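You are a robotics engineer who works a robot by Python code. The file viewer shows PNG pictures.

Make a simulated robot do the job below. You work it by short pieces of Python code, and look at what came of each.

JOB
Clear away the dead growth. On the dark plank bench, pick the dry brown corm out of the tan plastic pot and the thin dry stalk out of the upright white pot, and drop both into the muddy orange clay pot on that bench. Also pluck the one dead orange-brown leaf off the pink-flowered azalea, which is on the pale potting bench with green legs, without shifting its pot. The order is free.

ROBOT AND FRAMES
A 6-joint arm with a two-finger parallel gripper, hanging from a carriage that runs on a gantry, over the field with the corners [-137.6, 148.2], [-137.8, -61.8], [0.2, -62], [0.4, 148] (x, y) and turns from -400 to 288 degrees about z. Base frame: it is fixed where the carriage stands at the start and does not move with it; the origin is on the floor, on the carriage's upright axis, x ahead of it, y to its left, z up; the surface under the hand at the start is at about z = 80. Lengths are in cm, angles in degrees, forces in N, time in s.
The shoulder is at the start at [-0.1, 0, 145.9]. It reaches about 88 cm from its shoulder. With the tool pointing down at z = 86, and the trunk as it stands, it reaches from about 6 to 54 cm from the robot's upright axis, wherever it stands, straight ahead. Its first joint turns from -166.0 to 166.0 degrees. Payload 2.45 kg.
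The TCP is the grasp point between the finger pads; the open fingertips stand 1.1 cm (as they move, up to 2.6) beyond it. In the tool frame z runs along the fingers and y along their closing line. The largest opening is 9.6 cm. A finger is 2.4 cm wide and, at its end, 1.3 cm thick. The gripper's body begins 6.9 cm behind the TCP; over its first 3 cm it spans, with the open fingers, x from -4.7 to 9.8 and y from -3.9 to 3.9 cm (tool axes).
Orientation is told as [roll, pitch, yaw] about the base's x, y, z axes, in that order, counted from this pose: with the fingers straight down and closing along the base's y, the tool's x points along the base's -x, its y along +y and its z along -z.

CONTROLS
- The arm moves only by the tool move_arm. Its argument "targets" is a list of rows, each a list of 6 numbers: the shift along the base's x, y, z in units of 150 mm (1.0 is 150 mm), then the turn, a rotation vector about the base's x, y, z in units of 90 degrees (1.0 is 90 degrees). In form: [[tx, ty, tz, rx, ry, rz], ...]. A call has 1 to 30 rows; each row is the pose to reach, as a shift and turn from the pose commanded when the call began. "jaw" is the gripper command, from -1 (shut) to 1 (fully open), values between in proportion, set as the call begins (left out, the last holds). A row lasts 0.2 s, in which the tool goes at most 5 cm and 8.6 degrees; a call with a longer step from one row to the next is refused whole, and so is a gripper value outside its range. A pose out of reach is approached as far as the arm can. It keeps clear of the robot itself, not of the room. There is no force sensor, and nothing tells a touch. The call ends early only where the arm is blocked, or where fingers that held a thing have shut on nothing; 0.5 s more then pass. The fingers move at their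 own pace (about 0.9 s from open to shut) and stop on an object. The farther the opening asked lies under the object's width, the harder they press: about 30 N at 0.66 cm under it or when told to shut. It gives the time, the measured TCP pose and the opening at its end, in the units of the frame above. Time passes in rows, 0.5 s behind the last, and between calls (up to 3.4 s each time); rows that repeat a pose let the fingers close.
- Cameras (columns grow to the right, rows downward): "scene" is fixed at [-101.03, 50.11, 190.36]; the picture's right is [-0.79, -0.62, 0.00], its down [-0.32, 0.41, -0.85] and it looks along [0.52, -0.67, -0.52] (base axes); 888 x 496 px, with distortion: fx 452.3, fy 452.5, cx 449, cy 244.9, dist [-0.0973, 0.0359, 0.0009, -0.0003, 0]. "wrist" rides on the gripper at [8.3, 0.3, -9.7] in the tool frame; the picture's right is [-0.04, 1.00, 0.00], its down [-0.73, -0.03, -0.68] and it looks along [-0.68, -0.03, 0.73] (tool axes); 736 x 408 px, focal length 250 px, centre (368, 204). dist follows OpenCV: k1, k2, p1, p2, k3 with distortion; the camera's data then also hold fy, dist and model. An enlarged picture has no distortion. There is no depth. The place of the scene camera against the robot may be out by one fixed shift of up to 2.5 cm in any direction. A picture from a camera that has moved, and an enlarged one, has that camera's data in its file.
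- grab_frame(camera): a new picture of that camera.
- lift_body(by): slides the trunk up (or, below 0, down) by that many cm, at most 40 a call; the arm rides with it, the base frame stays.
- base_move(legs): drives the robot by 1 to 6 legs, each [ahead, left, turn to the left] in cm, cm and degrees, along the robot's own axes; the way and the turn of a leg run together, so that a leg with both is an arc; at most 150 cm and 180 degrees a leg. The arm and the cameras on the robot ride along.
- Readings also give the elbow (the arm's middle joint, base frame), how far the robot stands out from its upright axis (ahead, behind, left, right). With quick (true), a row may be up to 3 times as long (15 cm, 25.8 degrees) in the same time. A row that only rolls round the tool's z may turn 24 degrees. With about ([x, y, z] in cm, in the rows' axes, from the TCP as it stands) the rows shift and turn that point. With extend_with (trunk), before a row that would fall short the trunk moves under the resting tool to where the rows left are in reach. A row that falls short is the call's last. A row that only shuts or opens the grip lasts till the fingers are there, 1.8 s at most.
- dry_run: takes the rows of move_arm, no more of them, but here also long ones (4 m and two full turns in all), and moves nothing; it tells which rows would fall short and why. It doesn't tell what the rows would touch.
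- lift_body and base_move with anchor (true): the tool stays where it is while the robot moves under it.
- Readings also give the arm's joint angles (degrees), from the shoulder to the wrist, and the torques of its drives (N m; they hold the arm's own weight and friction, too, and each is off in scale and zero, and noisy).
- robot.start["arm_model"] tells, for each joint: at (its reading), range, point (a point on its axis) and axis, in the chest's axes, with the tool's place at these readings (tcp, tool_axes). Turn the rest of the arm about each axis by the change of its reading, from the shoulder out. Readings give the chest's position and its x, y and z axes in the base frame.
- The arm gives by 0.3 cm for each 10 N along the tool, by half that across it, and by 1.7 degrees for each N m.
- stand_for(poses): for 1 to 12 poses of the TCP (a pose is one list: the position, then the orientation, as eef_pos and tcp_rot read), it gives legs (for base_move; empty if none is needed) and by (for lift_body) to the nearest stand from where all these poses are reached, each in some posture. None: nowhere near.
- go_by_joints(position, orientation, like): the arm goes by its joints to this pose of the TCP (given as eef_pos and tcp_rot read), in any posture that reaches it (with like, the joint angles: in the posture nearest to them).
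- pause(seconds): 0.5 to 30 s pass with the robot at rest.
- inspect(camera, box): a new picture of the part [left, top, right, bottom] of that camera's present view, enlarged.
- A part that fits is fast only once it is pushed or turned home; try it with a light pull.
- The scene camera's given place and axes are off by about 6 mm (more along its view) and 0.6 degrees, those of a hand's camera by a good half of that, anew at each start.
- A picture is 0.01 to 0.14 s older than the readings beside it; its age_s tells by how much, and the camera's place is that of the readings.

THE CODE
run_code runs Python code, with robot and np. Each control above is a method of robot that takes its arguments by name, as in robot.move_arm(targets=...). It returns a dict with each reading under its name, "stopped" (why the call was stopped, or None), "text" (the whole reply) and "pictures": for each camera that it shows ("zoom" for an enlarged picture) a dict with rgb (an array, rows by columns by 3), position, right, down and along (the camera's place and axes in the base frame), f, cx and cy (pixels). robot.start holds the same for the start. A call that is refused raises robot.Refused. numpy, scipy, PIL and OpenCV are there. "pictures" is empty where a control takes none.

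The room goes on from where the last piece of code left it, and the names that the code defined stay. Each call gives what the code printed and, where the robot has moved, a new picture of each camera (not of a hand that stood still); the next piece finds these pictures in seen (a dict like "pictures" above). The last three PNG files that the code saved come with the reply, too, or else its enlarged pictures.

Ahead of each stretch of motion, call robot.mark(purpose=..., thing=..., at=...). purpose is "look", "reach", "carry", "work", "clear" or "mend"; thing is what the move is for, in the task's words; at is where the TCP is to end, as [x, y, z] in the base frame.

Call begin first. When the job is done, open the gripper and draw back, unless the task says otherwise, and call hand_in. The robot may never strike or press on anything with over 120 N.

Request:
begin()

```text
The code runs in /workdir/runs/start0.
time_s: 0.0
eef_pos: [47.8, -22.57, 100.08]
tcp_rot: [0.0, 0.0, 0.0]
gripper_width: 9.61
joint angles: [25.3, 33.4, 0.0, 70.6, 0.0, -104.0, -25.3]
joint torques: [0.63, 14.86, 0.48, 8.6, 0.03, 0.2, -0.01]
elbow: [20.13, -9.35, 118.3]
trunk travel left (down, up): [-57.3, 2.9]
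robot x, y, heading: [0.09, -0.16, -0.1]
stands out: [52.8, 9.5, 9.4, 29.5]
chest position: [-0.13, -0.01, 145.87]
chest axes: [[1.0, 0.0, 0.0], [0.0, 1.0, 0.0], [0.0, 0.0, 1.0]]
at 0 s; pictures: scene, wrist
```

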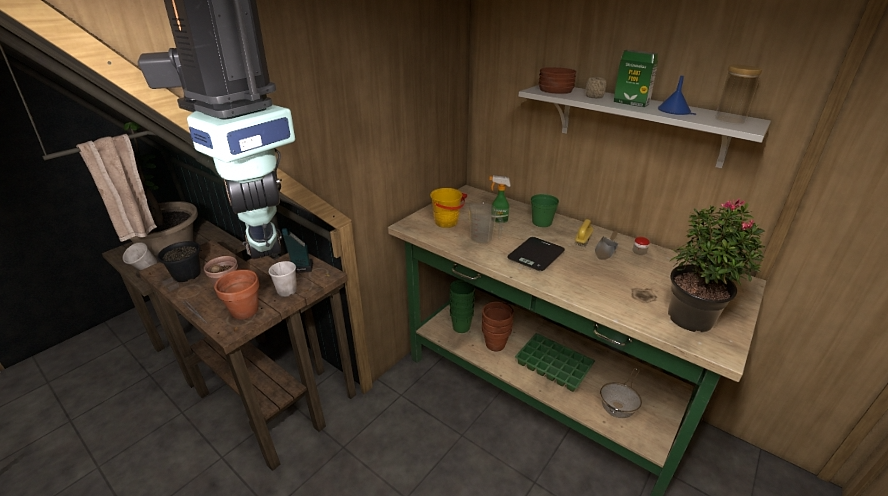

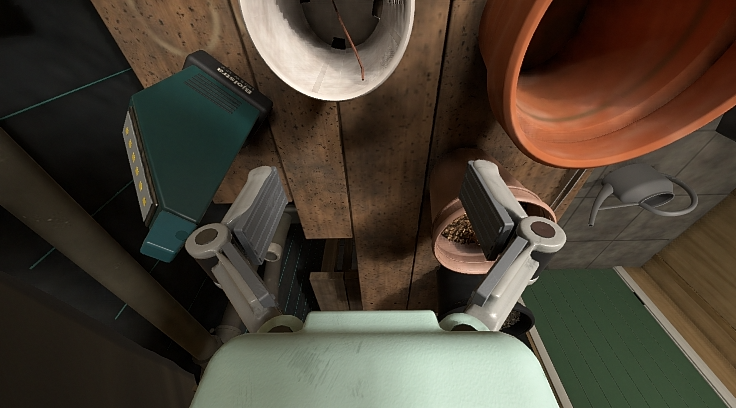

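```python
import json
print({k:v for k,v in robot.start.items() if k not in ('pictures',)})
for k,p in robot.start['pictures'].items():
    print(k,{a:b for a,b in p.items() if a!='rgb'})
from PIL import Image
def sv(p,n): Image.fromarray(p['rgb']).save(n)
z1=robot.inspect(camera='scene',box=[150,210,350,330]); print(z1['text'])
z2=robot.inspect(camera='scene',box=[630,190,810,340]); print(z2['text'])
z3=robot.inspect(camera='wrist',box=[220,0,460,130]); print(z3['text'])
```

```text
{'stopped': None, 'text': 'time_s: 0.0\neef_pos: [47.8, -22.57, 100.08]\ntcp_rot: [0.0, 0.0, 0.0]\ngripper_width: 9.61\njoint angles: [25.3, 33.4, 0.0, 70.6, 0.0, -104.0, -25.3]\njoint torques: [0.63, 14.86, 0.48, 8.6, 0.03, 0.2, -0.01]\nelbow: [20.13, -9.35, 118.3]\ntrunk travel left (down, up): [-57.3, 2.9]\nrobot x, y, heading: [0.09, -0.16, -0.1]\nstands out: [52.8, 9.5, 9.4, 29.5]\nchest position: [-0.13, -0.01, 145.87]\nchest axes: [[1.0, 0.0, 0.0], [0.0, 1.0, 0.0], [0.0, 0.0, 1.0]]', 'time_s': 0.0, 'eef_pos': [47.8, -22.57, 100.08], 'tcp_rot': [0.0, 0.0, 0.0], 'gripper_width': 9.61, 'joint angles': [25.3, 33.4, 0.0, 70.6, 0.0, -104.0, -25.3], 'joint torques': [0.63, 14.86, 0.48, 8.6, 0.03, 0.2, -0.01], 'elbow': [20.13, -9.35, 118.3], 'trunk travel left (down, up)': [-57.3, 2.9], 'robot x, y, heading': [0.09, -0.16, -0.1], 'stands out': [52.8, 9.5, 9.4, 29.5], 'chest position': [-0.13, -0.01, 145.87], 'chest axes': [[1.0, 0.0, 0.0], [0.0, 1.0, 0.0], [0.0, 0.0, 1.0]], 'arm_model': {'at': [25.26, 33.38, 0.0, 70.6, 0.0, -103.98, -25.25], 'range': [[-164.0, 164.0], [-66.0, 124.0], [0.0, 0.0], [2.0, 147.0], [-164.0, 164.0], [-115.0, 55.0], [-172.0, 172.0]], 'point': [[0.0, 0.0, 10.09], [0.0, 0.0, 0.0], [5.28, -2.49, -8.87], [20.37, -9.61, -27.55], [29.7, -14.01, -28.74], [47.85, -22.57, -23.75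], [47.85, -22.57, -30.75]], 'axis': [[0.0, 0.0, -1.0], [-0.4267, -0.9044, 0.0], [0.0, 0.0, 0.0], [-0.4267, -0.9044, 0.0], [0.8776, -0.414, 0.2416], [-0.4267, -0.9044, 0.0001], [0.0, -0.0001, -1.0]], 'slides': [False, False, False, False, False, False, False], 'tcp': [47.85, -22.57, -45.91], 'tool_axes': [[-1.0, 0.0001, 0.0], [0.0001, 1.0, -0.0001], [0.0, -0.0001, -1.0]]}}
scene {'position': array([-101.03,   50.11,  190.36]), 'right': array([-0.7883, -0.6153,  0.    ]), 'down': array([-0.3215,  0.4118, -0.8527]), 'along': array([ 0.5247, -0.6722, -0.5224]), 'f': 452.3, 'cx': 449.0, 'cy': 244.9, 'fy': 452.5, 'dist': array([-0.0973,  0.0359,  0.0009, -0.0003,  0.    ]), 'model': 'radial', 'age_s': 0.069}
wrist {'position': array([ 39.47, -22.22, 109.55]), 'right': array([ 0.0404,  0.9992, -0.0015]), 'down': array([ 0.7343, -0.0286,  0.6783]), 'along': array([ 0.6776, -0.0285, -0.7349]), 'f': 250.4, 'cx': 368.0, 'cy': 204.0, 'age_s': 0.046}
3.99 times; it has an f, cx and cy of its own
3.15 times; it has an f, cx and cy of its own
3.07 times; it has an f, cx and cy of its own
at 0 s; pictures: 002_zoom.png, 003_zoom.png, 004_zoom.png
```

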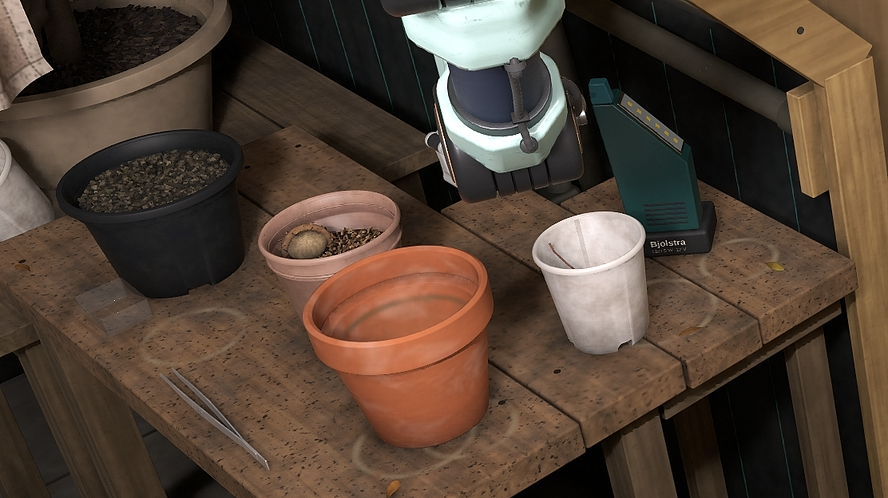

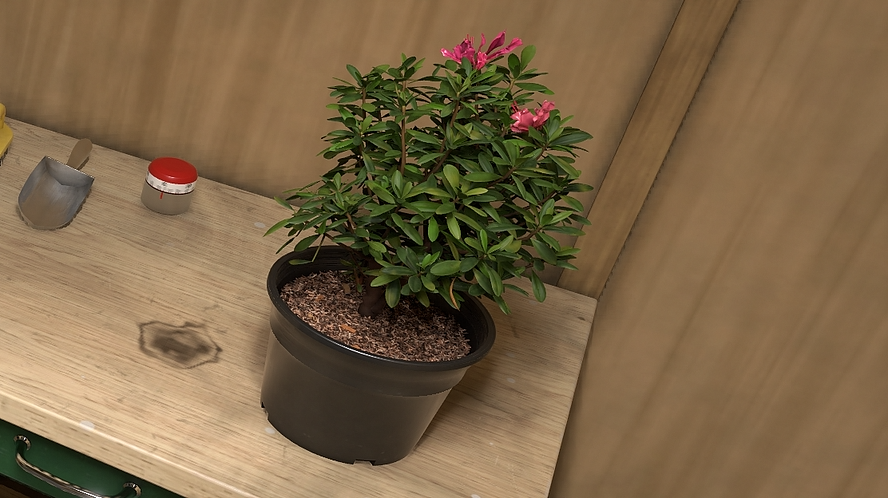

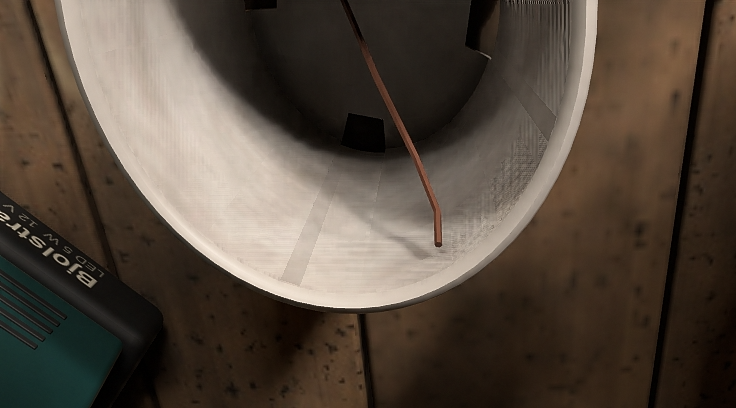

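```python
z4=robot.inspect(camera='scene',box=[195,245,305,305]); print(z4['text'])
z5=robot.inspect(camera='scene',box=[660,230,780,300]); print(z5['text'])
z6=robot.inspect(camera='wrist',box=[400,160,600,290]); print(z6['text'])
print({a:b for a,b in z4['pictures']['zoom'].items() if a!='rgb'})
```

```text
7.64 times; it has an f, cx and cy of its own
6.75 times; it has an f, cx and cy of its own
3.14 times; it has an f, cx and cy of its own
{'position': array([-101.03,   50.11,  190.36]), 'right': array([-0.7883, -0.6153,  0.    ]), 'down': array([-0.3215,  0.4118, -0.8527]), 'along': array([ 0.5247, -0.6722, -0.5224]), 'f': 3455.6, 'cx': 1998.2, 'cy': 13.2, 'age_s': 0.069}
at 0 s; pictures: 005_zoom.png, 006_zoom.png, 007_zoom.png
```

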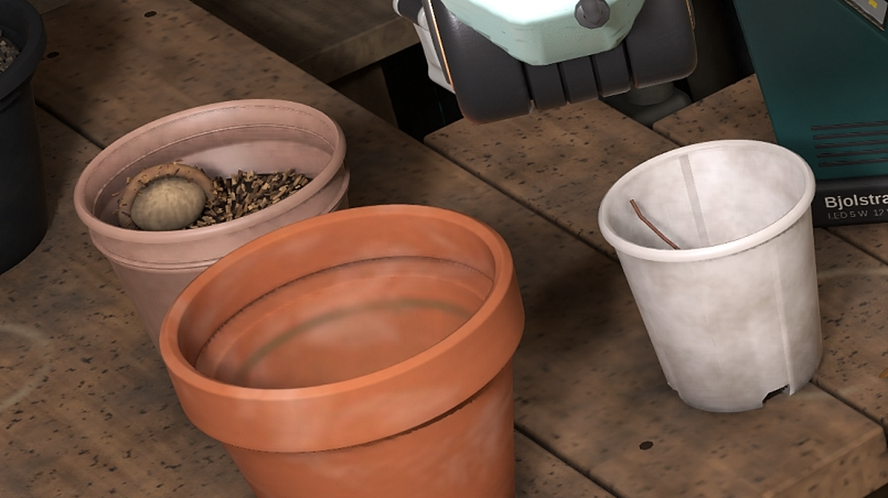

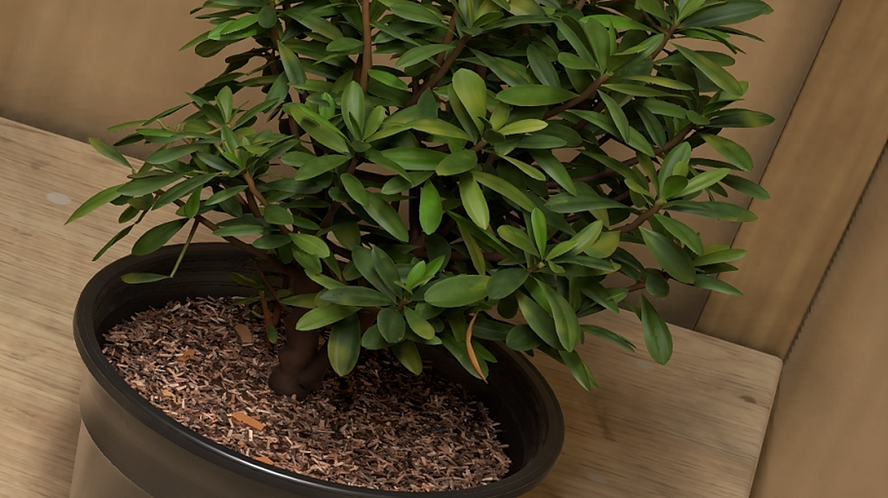

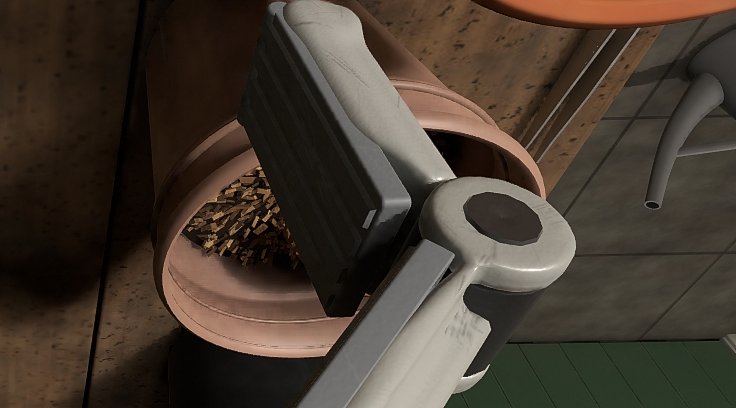

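```python
import cv2
from scipy.optimize import least_squares
from scipy.spatial.transform import Rotation as Rot
def ray(p,uv):
    u,v=uv
    if 'dist' in p:
        K=np.array([[p['f'],0,p['cx']],[0,p.get('fy',p['f']),p['cy']],[0,0,1]])
        x,y=cv2.undistortPoints(np.array([[[u,v]]],float),K,np.array(p['dist'],float))[0,0]
    else: x,y=(u-p['cx'])/p['f'],(v-p['cy'])/p['f']
    d=np.array(p['along'])+x*np.array(p['right'])+y*np.array(p['down'])
    return np.array(p['position'],float),d/np.linalg.norm(d)
def proj(p,X):
    X=np.atleast_2d(X)-np.array(p['position'])
    z=X@np.array(p['along']);x=X@np.array(p['right'])/z;y=X@np.array(p['down'])/z
    if 'dist' in p:
        k1,k2,p1,p2,k3=p['dist'];r=x*x+y*y;s=1+k1*r+k2*r*r+k3*r**3
        x,y=x*s+2*p1*x*y+p2*(r+2*x*x),y*s+p1*(r+2*y*y)+2*p2*x*y
    return np.stack([p['cx']+p['f']*x,p['cy']+p.get('fy',p['f'])*y],1)
def tri(*obs):
    A=np.zeros((3,3));b=np.zeros(3);rs=[ray(p,uv) for p,uv in obs]
    for o,d in rs:
        M=np.eye(3)-np.outer(d,d);A+=M;b+=M@o
    X=np.linalg.solve(A,b)
    return X,[np.round(np.linalg.norm(np.cross(X-o,d)),2) for o,d in rs]
def onz(p,uv,z):
    o,d=ray(p,uv);return o+d*(z-o[2])/d[2]
Z=lambda r:r['pictures']['zoom']
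S0=robot.start['pictures']['scene'];W0=robot.start['pictures']['wrist']
print('stalk tip',tri((Z(z4),(632,201)),(Z(z3),(438,244))))
print('stalk bend',tri((Z(z4),(640,215)),(Z(z3),(437,210))))
def fitc(obs,x0):
    def res(q):
        out=[]
        for p,pts in obs:
            for uv in pts:
                X=onz(p,uv,q[2]);out.append(np.hypot(X[0]-q[0],X[1]-q[1])-q[3])
        return out
    r=least_squares(res,x0);return np.round(r.x,2),np.round(r.fun,2)
print('white',fitc([(Z(z4),[(598,219),(640,165),(700,143),(750,140),(800,157),(816,185),(790,224),(740,250),(680,261),(620,250)]),(Z(z3),[(57,10),(80,110),(140,210),(240,290),(330,313),(420,299),(500,247),(570,150),(597,30)])],[43,-25,90,5]))
print('tan',fitc([(Z(z4),[(74,200),(100,152),(160,116),(240,99),(310,107),(346,150),(320,190),(250,226),(160,243),(100,233)]),(Z(z6),[(161,275),(180,320),(230,348),(290,358),(175,220),(220,170),(470,117),(520,145),(545,190)])],[60,-12,90,5]))
print('orange',fitc([(Z(z4),[(160,340),(190,283),(280,228),(400,205),(480,222),(513,270),(480,328),(400,375),(280,401),(190,385)]),(W0,[(503,100),(512,135),(540,160),(575,168),(620,163),(680,138),(730,107),(510,55),(535,3)])],[48,-5,90,8]))
```

```text
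stalk tip (array([ 45.66546259, -22.82706989,  88.43030202]), [np.float64(0.1), np.float64(0.1)])
stalk bend (array([ 45.0412455 , -22.79417884,  87.84145738]), [np.float64(0.13), np.float64(0.13)])
white (array([ 41.68, -24.91,  89.19,   5.48]), array([ 0.05,  0.08,  0.06, -0.11, -0.38, -0.29, -0.16,  0.02,  0.13,
        0.13,  0.26,  0.35,  0.27,  0.09, -0.12, -0.25, -0.24, -0.  ,
        0.13]))
tan (array([62.17, -9.21, 91.02,  6.65]), array([-0.63, -0.64, -0.3 , -0.31, -0.28,  0.24,  0.6 ,  0.52,  0.26,
       -0.16, -0.3 ,  0.23,  0.76,  1.23, -0.47, -0.43, -0.28, -0.19,
        0.13]))
orange (array([43.23, -6.06, 92.96,  8.01]), array([-0.49, -0.54, -0.35, -0.23, -0.2 ,  0.02,  0.19,  0.12, -0.06,
       -0.28,  0.09,  0.08,  0.11,  0.27,  0.5 ,  0.43,  0.38,  0.07,
       -0.08]))
at 0 s; pictures: none, as the robot has not moved
```

```python
from PIL import ImageDraw
R0=np.diag([-1.,1,-1])
def Rtool(rot): return Rot.from_euler('xyz',rot,degrees=True).as_matrix()@R0
st=robot.start
def t2b(st,P): return np.atleast_2d(P)@Rtool(st['tcp_rot']).T+np.array(st['eef_pos'])
def overlay(p,pts,name,scale=1,lines=()):
    im=Image.fromarray(p['rgb']); im=im.resize((im.width*scale,im.height*scale),Image.LANCZOS); d=ImageDraw.Draw(im)
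    if len(pts):
        for u,v in proj(p,np.array(pts))*scale: d.ellipse([u-2,v-2,u+2,v+2],outline=(0,255,255))
    for L in lines: d.line([tuple(q) for q in proj(p,np.array(L))*scale],fill=(255,255,0))
    im.save(name)
zf=robot.inspect(camera='wrist',box=[170,130,580,350])
pts=[[sx*1.2,sy*4.8,z] for sx in(-1,1) for sy in(-1,1) for z in(1.1,0,-1,-2,-3)]+[[0,0,0]]
overlay(Z(zf),t2b(st,pts),'f.png',2)
def plane(p,a,b):
    o,d1=ray(p,a);_,d2=ray(p,b);n=np.cross(d1,d2);return o,n/np.linalg.norm(n)
o1,n1=plane(Z(z4),(640,215),(679,249));o2,n2=plane(Z(z3),(437,210),(362,42))
d=np.cross(n1,n2);d/=np.linalg.norm(d);print(d,n1@n2)
for uv in [(437,210),(400,127),(362,42),(344,0)]:
    o,dd=ray(Z(z3),uv);print(o+dd*((o1-o)@n1)/(dd@n1))
print([onz(Z(z4),(168,200),z) for z in (88,89,90)])
```

```text
[0.53819756 0.33891421 0.77167386] 0.8165880281294821
[ 45.08675047 -22.92424695  87.38377789]
[ 43.56874805 -23.87823209  85.21090749]
[ 41.91866643 -24.91925545  82.84134252]
[ 41.06222302 -25.43027841  81.66693877]
[array([65.48986145, -8.2377445 , 88.        ]), array([63.86305546, -7.66771964, 89.        ]), array([62.23624947, -7.09769479, 90.        ])]
at 0 s; pictures: f.png
```

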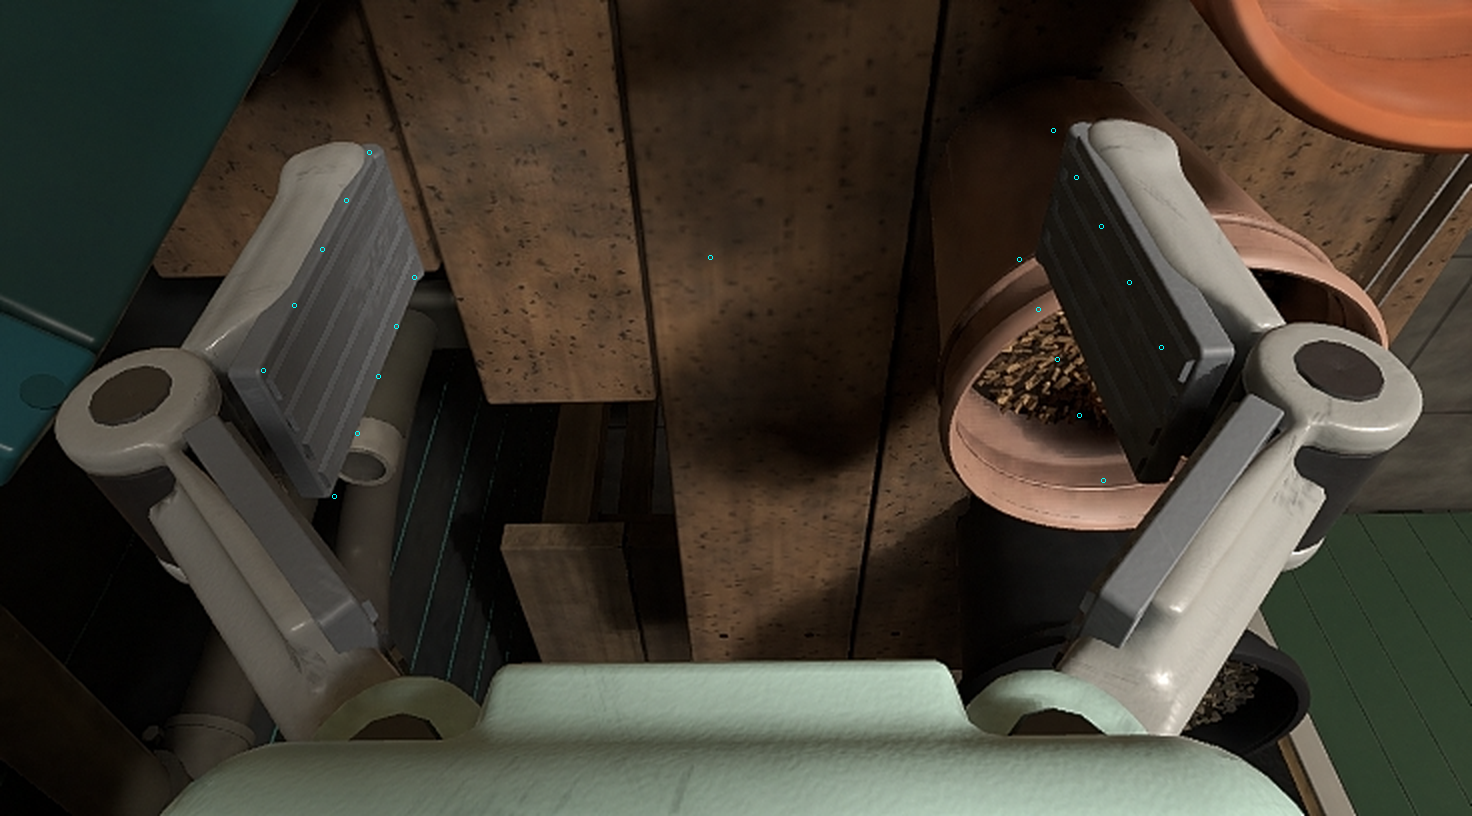

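```python
from scipy.spatial.transform import Slerp
cur={'p':np.array(st['eef_pos'],float),'R':Rot.from_euler('xyz',st['tcp_rot'],degrees=True)}
def E(r): return r if isinstance(r,Rot) else Rot.from_euler('xyz',r,degrees=True)
def jaw(w): return float(np.clip(w/9.6*2-1,-1,1))
def rows_for(wps,step=3.0,astep=7.0,smooth=True):
    P=[cur['p']]+[np.array(w[0],float) for w in wps];Rs=[cur['R']]+[E(w[1]) for w in wps]
    c=[0]
    for i in range(len(wps)):
        c.append(c[-1]+max(np.linalg.norm(P[i+1]-P[i])/step,np.degrees((Rs[i+1]*Rs[i].inv()).magnitude())/astep,1e-3))
    n=max(2,int(np.ceil(c[-1]))+1)
    v=np.ones(n);v[0]=v[-1]=0.5
    s=np.cumsum(v)/v.sum()*c[-1];s[-1]=c[-1]
    sl=Slerp(c,Rot.concatenate(Rs));P=np.array(P);rows=[]
    for t in s:
        p=np.array([np.interp(t,c,P[:,k]) for k in range(3)])
        rows.append([float(a) for a in list((p-cur['p'])/15)+list((sl(t)*cur['R'].inv()).as_rotvec(degrees=True)/90)])
    return rows,P[-1],Rs[-1]
def go(wps,w=None,step=3.0,astep=7.0,**kw):
    global last
    rows,p,R=rows_for(wps,step,astep)
    if w is not None: kw['jaw']=jaw(w)
    r=robot.move_arm(targets=rows,**kw);last=r
    if r['stopped'] or np.linalg.norm(np.array(r['eef_pos'])-p)>0.8: sync(r)
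    else: cur['p']=p;cur['R']=R
    print(r['text']);return r
def sync(r): cur['p']=np.array(r['eef_pos'],float);cur['R']=E(r['tcp_rot'])
robot.mark(purpose='reach',thing='thin dry stalk',at=[43.6,-23.8,87.0])
r1=go([([43.6,-23.8,95.0],[0,0,30])],w=2.4)
za=robot.inspect(camera='wrist',box=[180,0,540,220])
```

```text
time_s: 1.6
eef_pos: [43.39, -23.85, 95.09]
tcp_rot: [-0.2, 0.0, 30.1]
gripper_width: 2.41
joint angles: [28.7, 26.6, 0.0, 72.5, 0.0, -98.9, -58.8]
joint torques: [-0.31, 12.42, 0.64, 8.69, -0.21, 0.32, -0.01]
elbow: [16.63, -9.11, 115.82]
joints allow a turn about the tool's z of: [230.0, -110.0]
trunk travel left (down, up): [-57.3, 2.9]
robot x, y, heading: [0.09, -0.16, -0.1]
stands out: [48.7, 9.4, 9.4, 29.9]
chest position: [-0.13, -0.0, 145.87]
chest axes: [[1.0, 0.0, -0.0001], [0.0, 1.0, 0.0001], [0.0001, -0.0001, 1.0]]
at 2 s; pictures: scene, wrist, 010_zoom.png
```

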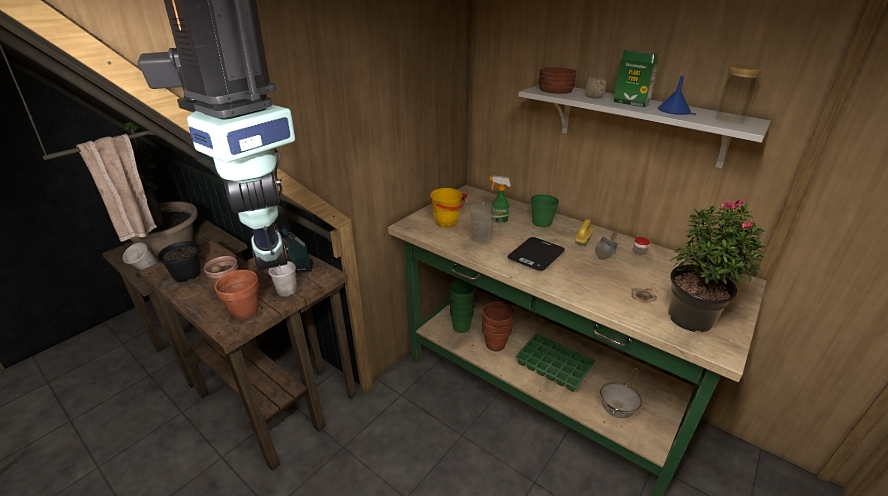

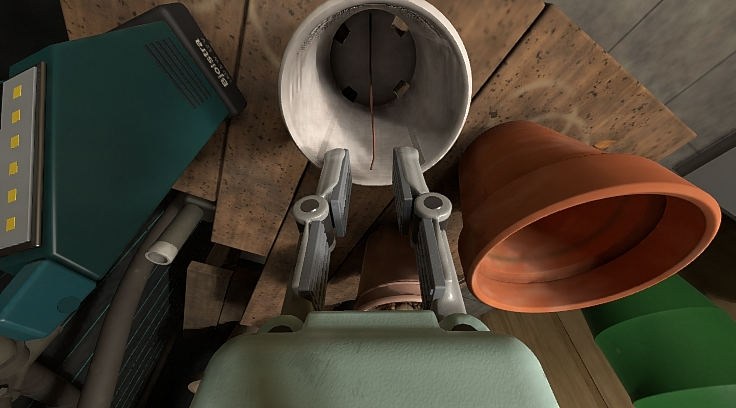

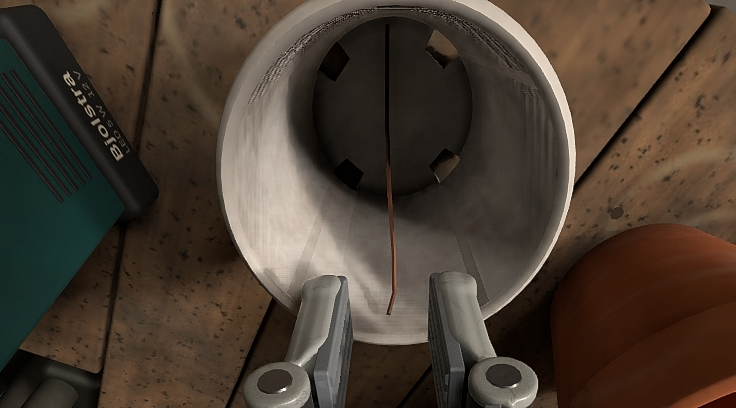

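```python
A=Z(za);W1=seen['wrist']
print('tip',tri((A,(388.5,314)),(Z(z3),(438,244))))
print('bend',tri((A,(394.5,290)),(Z(z3),(437,210))))
print('white',fitc([(A,[(216,160),(228,90),(275,22),(235,243),(280,303),(390,346),(520,292),(560,235),(576,160),(555,72),(505,12)]),(Z(z3),[(57,10),(80,110),(140,210),(240,290),(330,313),(420,299),(500,247),(570,150),(597,30)])],[43,-25,90,5]))
print('orange',fitc([(W1,[(466,278),(480,299),(520,312),(600,304),(680,268),(721,215),(700,193),(640,183),(570,196),(500,235)]),(W0,[(503,100),(512,135),(540,160),(575,168),(620,163),(680,138),(730,107),(510,55),(535,3)])],[48,-5,90,8]))
def b2t(st,P): return (np.atleast_2d(P)-np.array(st['eef_pos']))@Rtool(st['tcp_rot'])
def ontoolx(st,p,uv,x):
    o,d=ray(p,uv);o=b2t(st,o)[0];d=d@Rtool(st['tcp_rot']);return o+d*(x-o[0])/d[0]
for uv in [(347,277),(430,274),(303,281),(475,277),(244,388),(537,382)]: print(uv,ontoolx(r1,A,uv,1.2))
print('foot',onz(A,(387,25),80.4), b2t(r1,onz(A,(387,25),80.4)))
print(b2t(r1,tri((A,(394.5,290)),(Z(z3),(437,210)))[0]))
zb=robot.inspect(camera='scene',box=[220,230,330,305])
```

```text
tip (array([ 45.21836722, -22.86313723,  89.77923795]), [np.float64(0.0), np.float64(0.0)])
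bend (array([ 44.71656597, -22.8691092 ,  88.79228948]), [np.float64(0.02), np.float64(0.02)])
white (array([ 41.13, -24.84,  90.69,   5.31]), array([-0.02,  0.05,  0.07, -0.07, -0.03,  0.07,  0.  ,  0.01, -0.01,
       -0.  ,  0.02, -0.19,  0.01,  0.1 ,  0.1 ,  0.02, -0.05, -0.09,
        0.02, -0.  ]))
orange (array([42.94, -7.22, 94.35,  7.61]), array([ 0.17, -0.18, -0.03,  0.33, -0.03, -0.12, -0.19,  0.09,  0.32,
        0.05, -0.01, -0.06, -0.11, -0.03,  0.1 , -0.03, -0.11, -0.01,
       -0.15]))
(347, 277) [ 1.2        -1.18796293  2.58559912]
(430, 274) [1.2        1.2547763  2.57859766]
(303, 281) [ 1.2        -2.4760897   2.45268064]
(475, 277) [1.2        2.53084319 2.31712092]
(244, 388) [ 1.2        -3.24092472 -2.03200895]
(537, 382) [ 1.2         3.22116202 -2.13375942]
foot [ 38.17170068 -26.62880066  80.4       ] [[ 5.90821744  0.26422617 14.68916717]]
[[-1.6396077   0.20531399  6.2970322 ]]
at 2 s; pictures: 012_zoom.png
```

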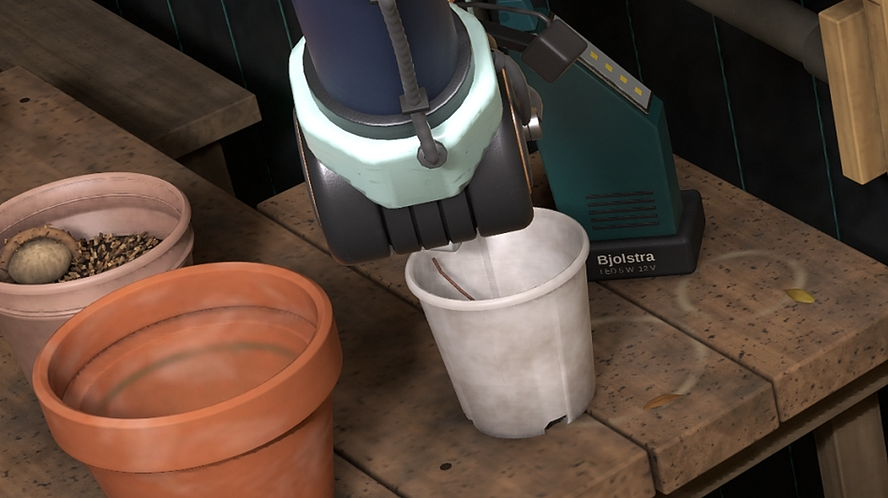

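```python
robot.mark(purpose='reach',thing='thin dry stalk',at=[42.6,-24.1,87.9])
r2=go([([42.65,-24.08,92.5],[0,0,30]),([42.65,-24.08,87.9],[0,0,30])],w=1.8,step=1.8)
zc=robot.inspect(camera='wrist',box=[220,40,520,260])
```

```text
time_s: 3.3
eef_pos: [42.61, -24.25, 87.72]
tcp_rot: [-0.2, 0.0, 30.1]
gripper_width: 1.8
joint angles: [29.5, 26.3, 0.0, 59.5, 0.0, -85.6, -59.6]
joint torques: [0.07, 12.64, 1.26, 8.95, -0.02, 0.05, -0.06]
elbow: [16.66, -9.42, 115.96]
joints allow a turn about the tool's z of: [230.0, -110.0]
trunk travel left (down, up): [-57.3, 2.9]
robot x, y, heading: [0.09, -0.16, -0.1]
stands out: [47.8, 9.4, 9.4, 30.2]
chest position: [-0.12, -0.01, 145.87]
chest axes: [[1.0, 0.0, 0.0], [0.0, 1.0, 0.0], [0.0, 0.0, 1.0]]
at 3 s; pictures: scene, wrist, 014_zoom.png
```

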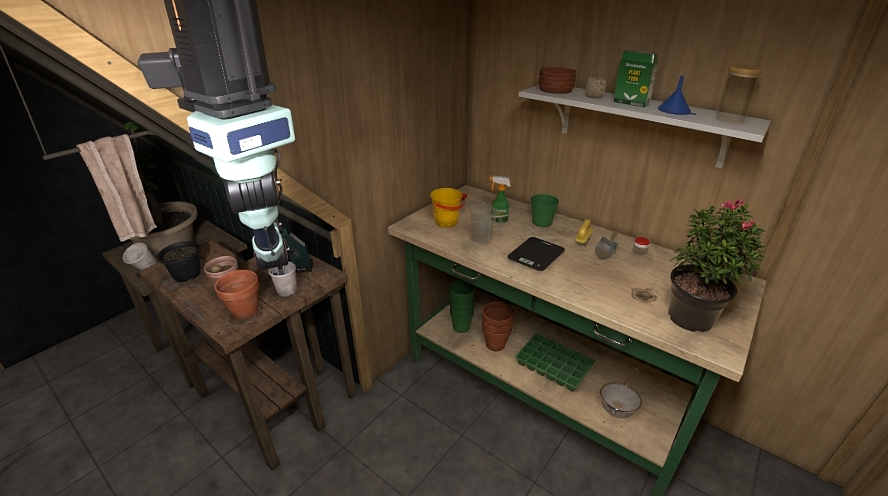

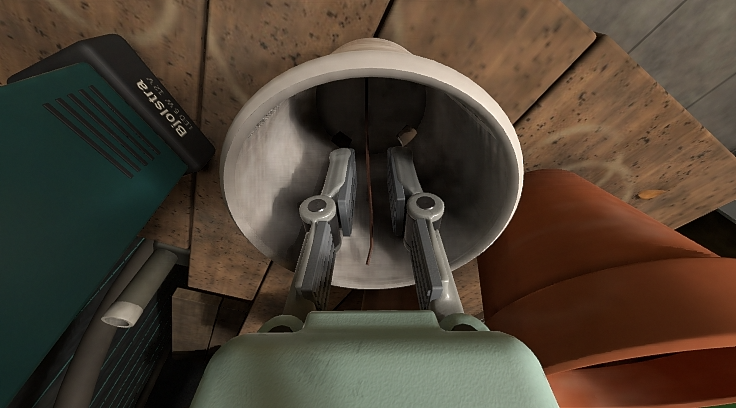

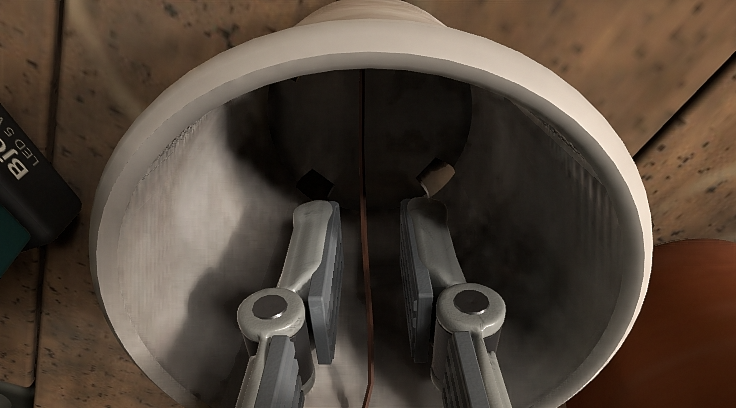

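```python
W2=seen['wrist']
tip=tri((A,(388.5,314)),(Z(z3),(438,244)),(W2,(367,264)));print(tip,b2t(r2,tip[0]))
bend=tri((A,(394.5,290)),(Z(z3),(437,210)),(Z(zc),(371,381)));print(bend,b2t(r2,bend[0]))
def grip(w,n=1):
    global last
    last=robot.move_arm(targets=[[0]*6]*n,jaw=jaw(w));print(last['text']);return last
if 87.5<bend[0][2]<90:
    r3=grip(0)
    zd=robot.inspect(camera='wrist',box=[220,40,520,280])
```

```text
(array([ 45.16439124, -22.91738494,  89.98551667]), [np.float64(0.06), np.float64(0.06), np.float64(0.09)]) [[-2.87825597 -0.13604817 -2.26505557]]
(array([ 44.63218019, -22.92998115,  89.11825422]), [np.float64(0.1), np.float64(0.06), np.float64(0.09)]) [[-2.41149569  0.1229895  -1.39869205]]
time_s: 4.0
eef_pos: [42.61, -24.24, 87.72]
tcp_rot: [-0.2, 0.0, 30.1]
gripper_width: 0.39
joint angles: [29.5, 26.3, 0.0, 59.5, 0.0, -85.6, -59.6]
joint torques: [0.16, 12.68, 1.06, 8.45, 0.08, 0.12, 0.02]
elbow: [16.66, -9.42, 115.96]
joints allow a turn about the tool's z of: [230.0, -110.0]
trunk travel left (down, up): [-57.3, 2.9]
robot x, y, heading: [0.09, -0.16, -0.1]
stands out: [47.8, 9.4, 9.4, 30.2]
chest position: [-0.13, -0.01, 145.87]
chest axes: [[1.0, 0.0, 0.0], [0.0, 1.0, 0.0], [0.0, 0.0, 1.0]]
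at 4 s; pictures: scene, wrist, 017_zoom.png
```

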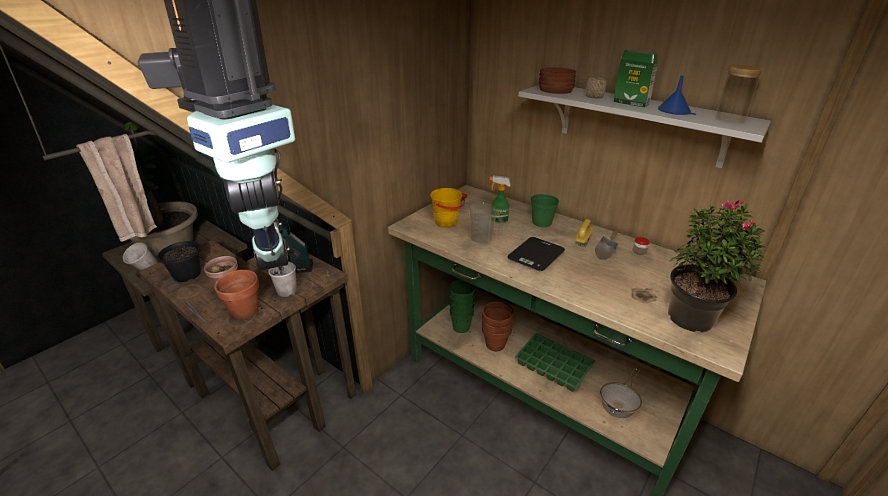

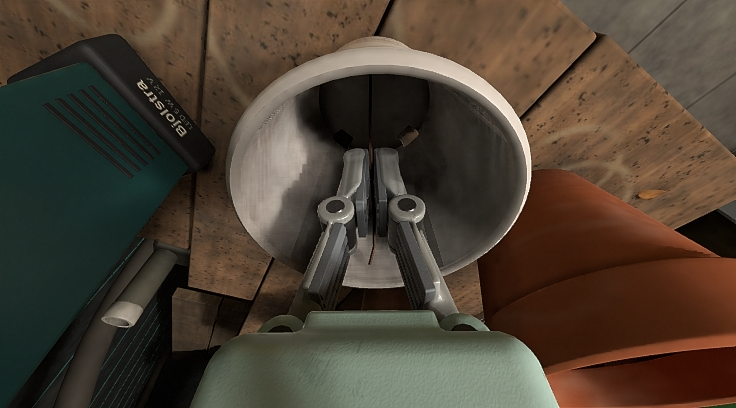

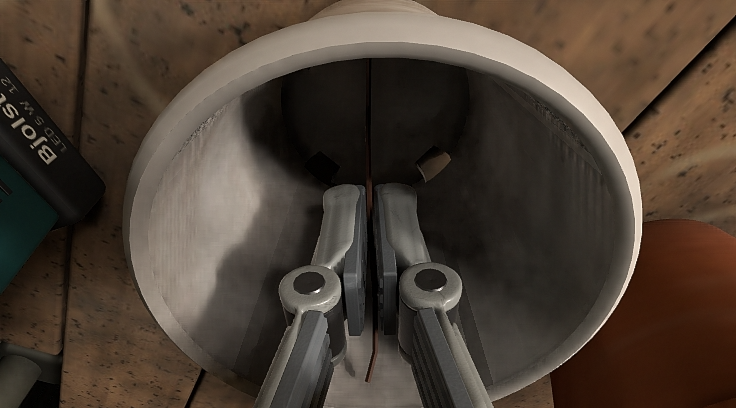

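```python
robot.mark(purpose='carry',thing='thin dry stalk',at=[44.0,-6.6,95.0])
r4=go([([42.65,-24.08,100],[0,0,30]),([42.8,-22.5,103.2],[0,0,30]),([43.1,-19,104.5],[0,0,30]),([43.8,-10,104.5],[0,0,30]),([44,-6.8,103],[0,0,30])],step=3)
W4=r4['pictures']['wrist'] if 'wrist' in r4['pictures'] else None
ze=robot.inspect(camera='scene',box=[180,210,330,325])
```

```text
time_s: 5.8
eef_pos: [43.07, -21.41, 103.4]
tcp_rot: [-0.1, 0.0, 30.1]
gripper_width: 0.39
joint angles: [26.4, 26.4, 0.0, 88.8, 0.0, -115.1, -56.5]
joint torques: [0.69, 12.6, 0.33, 7.75, 0.07, 0.28, -0.02]
elbow: [16.56, -8.5, 116.0]
out of reach, approached as far as the arm can: row 7 (row 7: joint 5 at its end (1 is at the shoulder); short by 2.0 cm and 0.0 degrees)
joints allow a turn about the tool's z of: [220.0, -110.0]
trunk travel left (down, up): [-57.3, 2.9]
robot x, y, heading: [0.09, -0.16, -0.1]
stands out: [48.2, 9.4, 9.4, 27.4]
chest position: [-0.13, -0.01, 145.87]
chest axes: [[1.0, 0.0, 0.0], [0.0, 1.0, 0.0], [0.0, 0.0, 1.0]]
at 6 s; pictures: scene, wrist, 020_zoom.png
```

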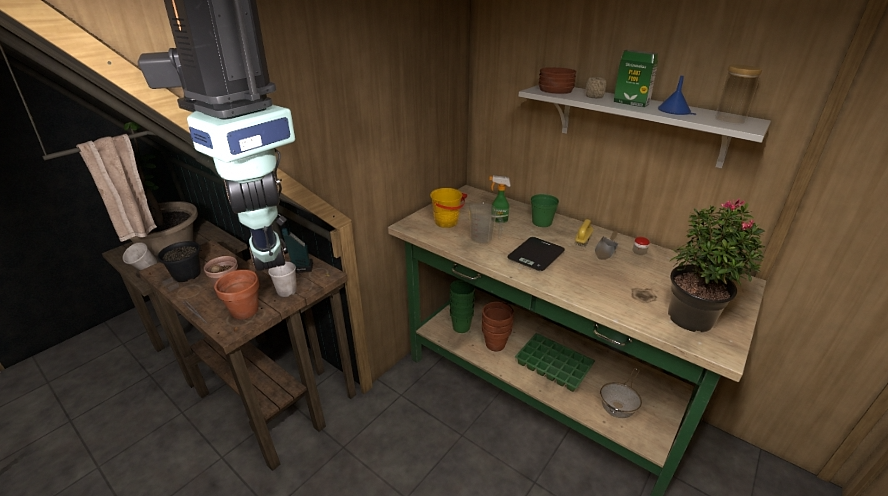

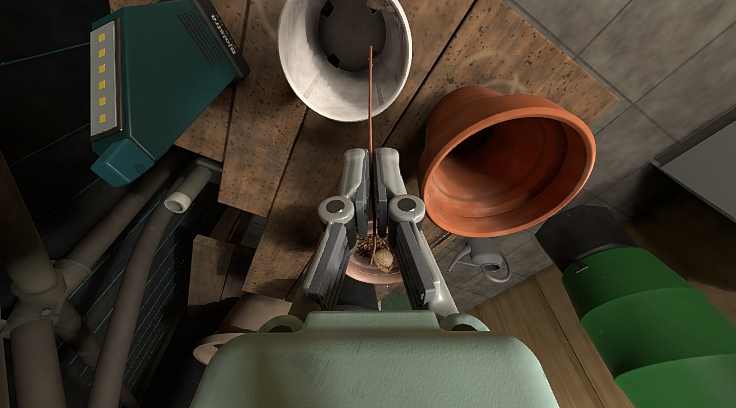

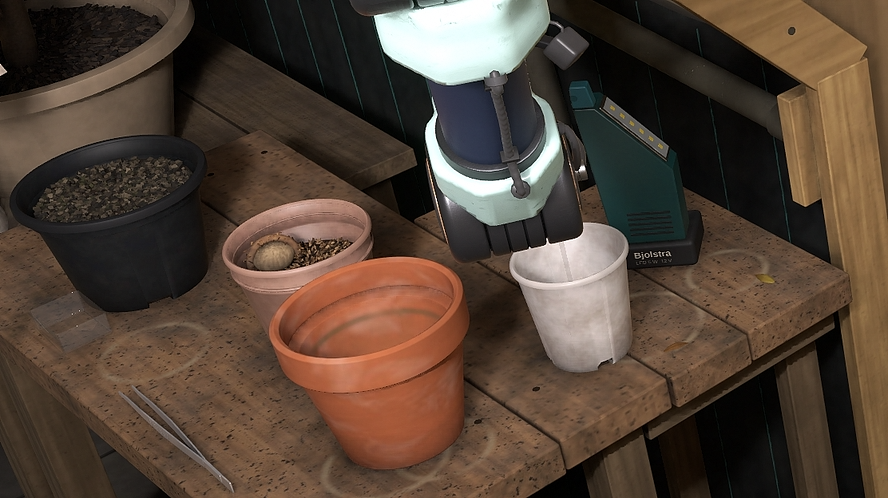

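```python
W4=seen['wrist'];sync(r4)
zg=robot.inspect(camera='wrist',box=[315,220,435,295])
print('orange',fitc([(W1,[(466,278),(480,299),(520,312),(600,304),(680,268),(721,215),(700,193),(640,183),(570,196),(500,235)]),(W0,[(503,100),(512,135),(540,160),(575,168),(620,163),(680,138),(730,107),(510,55),(535,3)]),(W4,[(418,193),(432,222),(480,238),(540,224),(584,186),(596,148),(578,118),(530,106),(470,124),(432,160)])],[48,-5,90,8]))
def dry(wps,**kw):
    rows,p,R=rows_for(wps,**kw);r=robot.dry_run(targets=rows);print(r['text']);return r
def lean(yaw,tilt,az=0):
    a=np.radians(az);return Rot.from_rotvec(np.array([np.sin(a),-np.cos(a),0])*tilt,degrees=True)*E([0,0,yaw])
for t in (4,8):
    dry([([44.2,-12,104.2],lean(15,t,-10)),([44.0,-7.2,102],lean(5,t,-10)),([43.8,-7.2,95],lean(0,t,-10))])
```

```text
orange (array([42.99, -7.05, 94.26,  7.71]), array([ 0.13, -0.22, -0.06,  0.31, -0.06, -0.16, -0.24,  0.04,  0.28,
        0.01,  0.  , -0.07, -0.16, -0.12, -0.02, -0.17, -0.26,  0.01,
       -0.12,  0.24, -0.02,  0.07,  0.45,  0.15, -0.05, -0.14, -0.02,
        0.14,  0.04]))
would fall short: row 2, 3, 4 (row 2: joint 5 at its end (1 is at the shoulder); short by 1.9 cm and 3.0 degrees; another posture of the arm reaches the last pose; with extend_with the robot looks for a place from which the rows are in reach)
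every row is in reach
at 6 s; pictures: scene, wrist, 022_zoom.png
```

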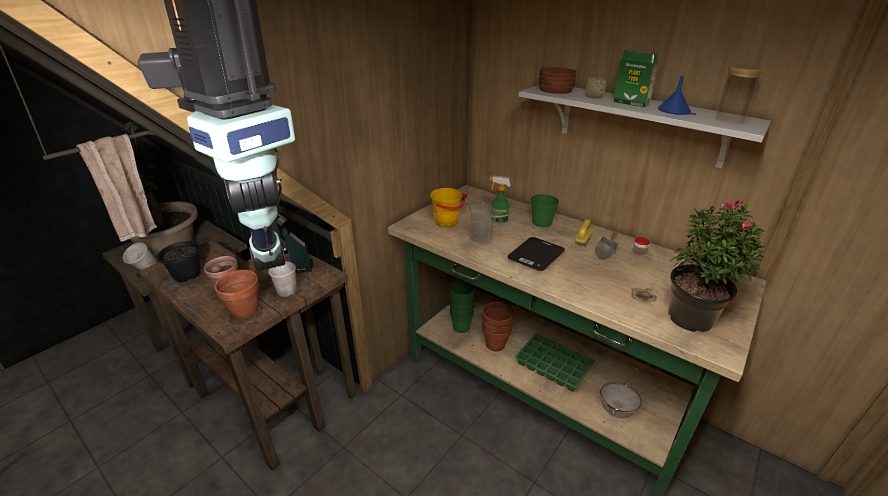

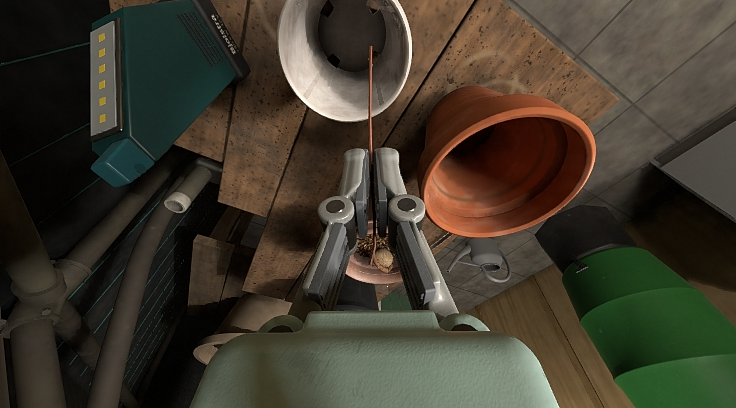

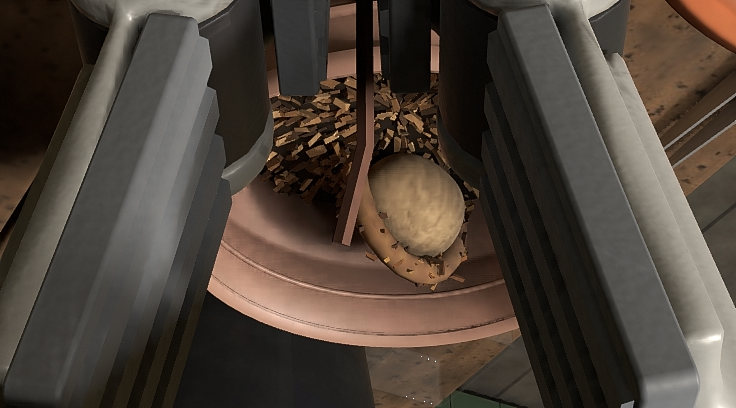

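```python
robot.mark(purpose='carry',thing='thin dry stalk',at=[43.6,-7.1,94.5])
wps=[([43.6,-17,104.2],lean(24,7,-10)),([44.0,-10.5,104.3],lean(12,10,-10)),([44.0,-7.3,101.5],lean(4,10,-10)),([43.6,-7.1,94.5],lean(0,10,-10))]
d=dry(wps)
if 'every row' in d['text']:
    r5=go(wps)
    zh=robot.inspect(camera='scene',box=[180,210,330,325])
```

```text
every row is in reach
time_s: 8.1
eef_pos: [43.28, -6.87, 94.46]
tcp_rot: [-1.7, -10.0, 0.1]
gripper_width: 0.39
joint angles: [9.0, 10.2, 0.0, 95.3, -0.2, -95.4, -9.1]
joint torques: [1.12, 9.61, 1.29, 8.93, -0.01, 0.55, -0.04]
elbow: [9.44, -1.47, 111.69]
joints allow a turn about the tool's z of: [180.0, -160.0]
trunk travel left (down, up): [-57.3, 2.9]
robot x, y, heading: [0.09, -0.16, -0.1]
stands out: [46.7, 9.4, 9.4, 13.0]
chest position: [-0.13, -0.01, 145.87]
chest axes: [[1.0, 0.0, 0.0], [0.0, 1.0, 0.0], [0.0, 0.0, 1.0]]
at 8 s; pictures: scene, wrist, 028_zoom.png
```

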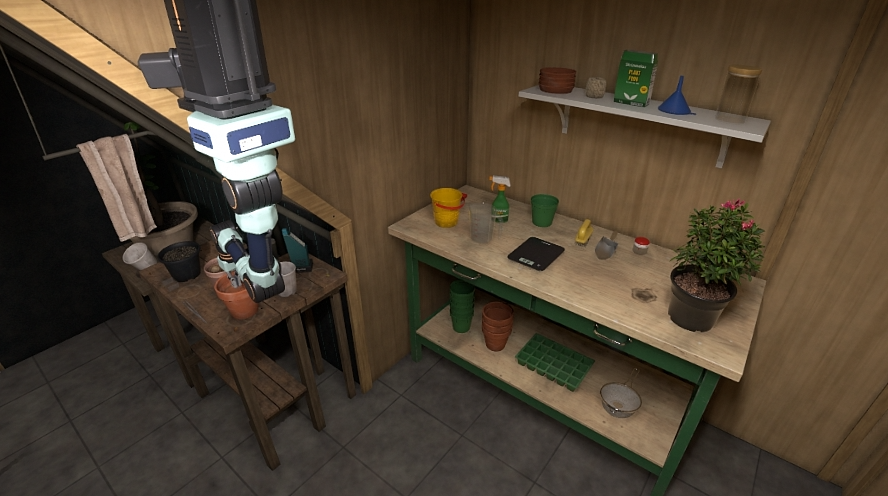

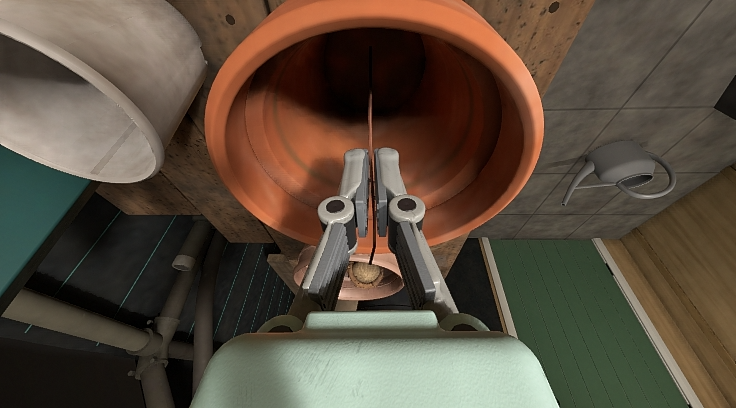

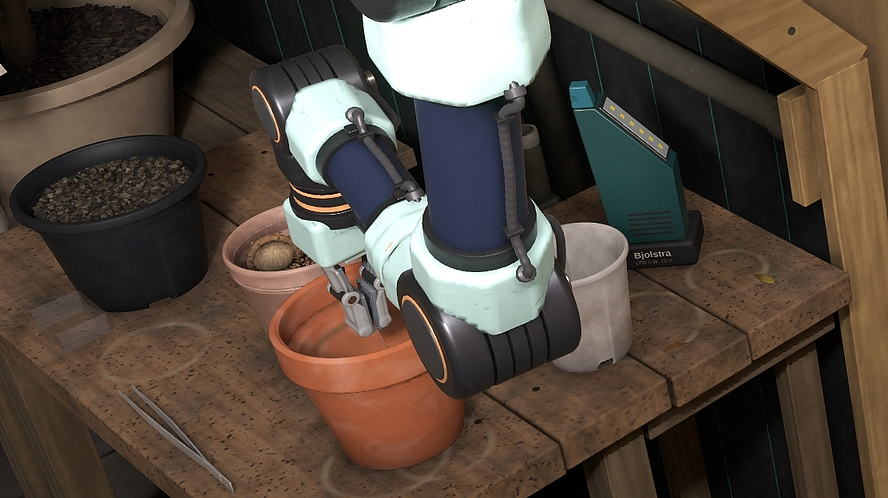

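```python
robot.mark(purpose='clear',thing='thin dry stalk',at=[43.6,-7.1,94.5])
zi0=robot.inspect(camera='scene',box=[215,265,260,300])
r6=grip(5.2)
zi=robot.inspect(camera='wrist',box=[280,225,420,310])
zj=robot.inspect(camera='wrist',box=[220,10,520,200])
im=Z(zj)['rgb'].astype(float)/255;Image.fromarray((im**0.5*255).astype('uint8')).save('pot.png')
sv(Z(zi),'corm.png')
pts=[[sx*1.2,sy*y,2.6] for sx in(-1,1) for sy in(-1,1) for y in(0.2,1.5)]
overlay(Z(zi0),t2b(r5,pts),'cal.png')
```

```text
time_s: 8.8
eef_pos: [43.29, -6.88, 94.46]
tcp_rot: [-1.7, -10.0, 0.1]
gripper_width: 5.24
joint angles: [9.0, 10.2, 0.0, 95.3, -0.2, -95.4, -9.1]
joint torques: [0.47, 9.51, 0.82, 8.27, 0.02, 0.45, -0.01]
elbow: [9.44, -1.47, 111.69]
joints allow a turn about the tool's z of: [180.0, -160.0]
trunk travel left (down, up): [-57.3, 2.9]
robot x, y, heading: [0.09, -0.16, -0.1]
stands out: [46.7, 9.4, 9.4, 13.0]
chest position: [-0.13, -0.01, 145.87]
chest axes: [[1.0, 0.0, 0.0], [0.0, 1.0, 0.0], [0.0, 0.0, 1.0]]
at 9 s; pictures: scene, wrist, pot.png, corm.png, cal.png
```

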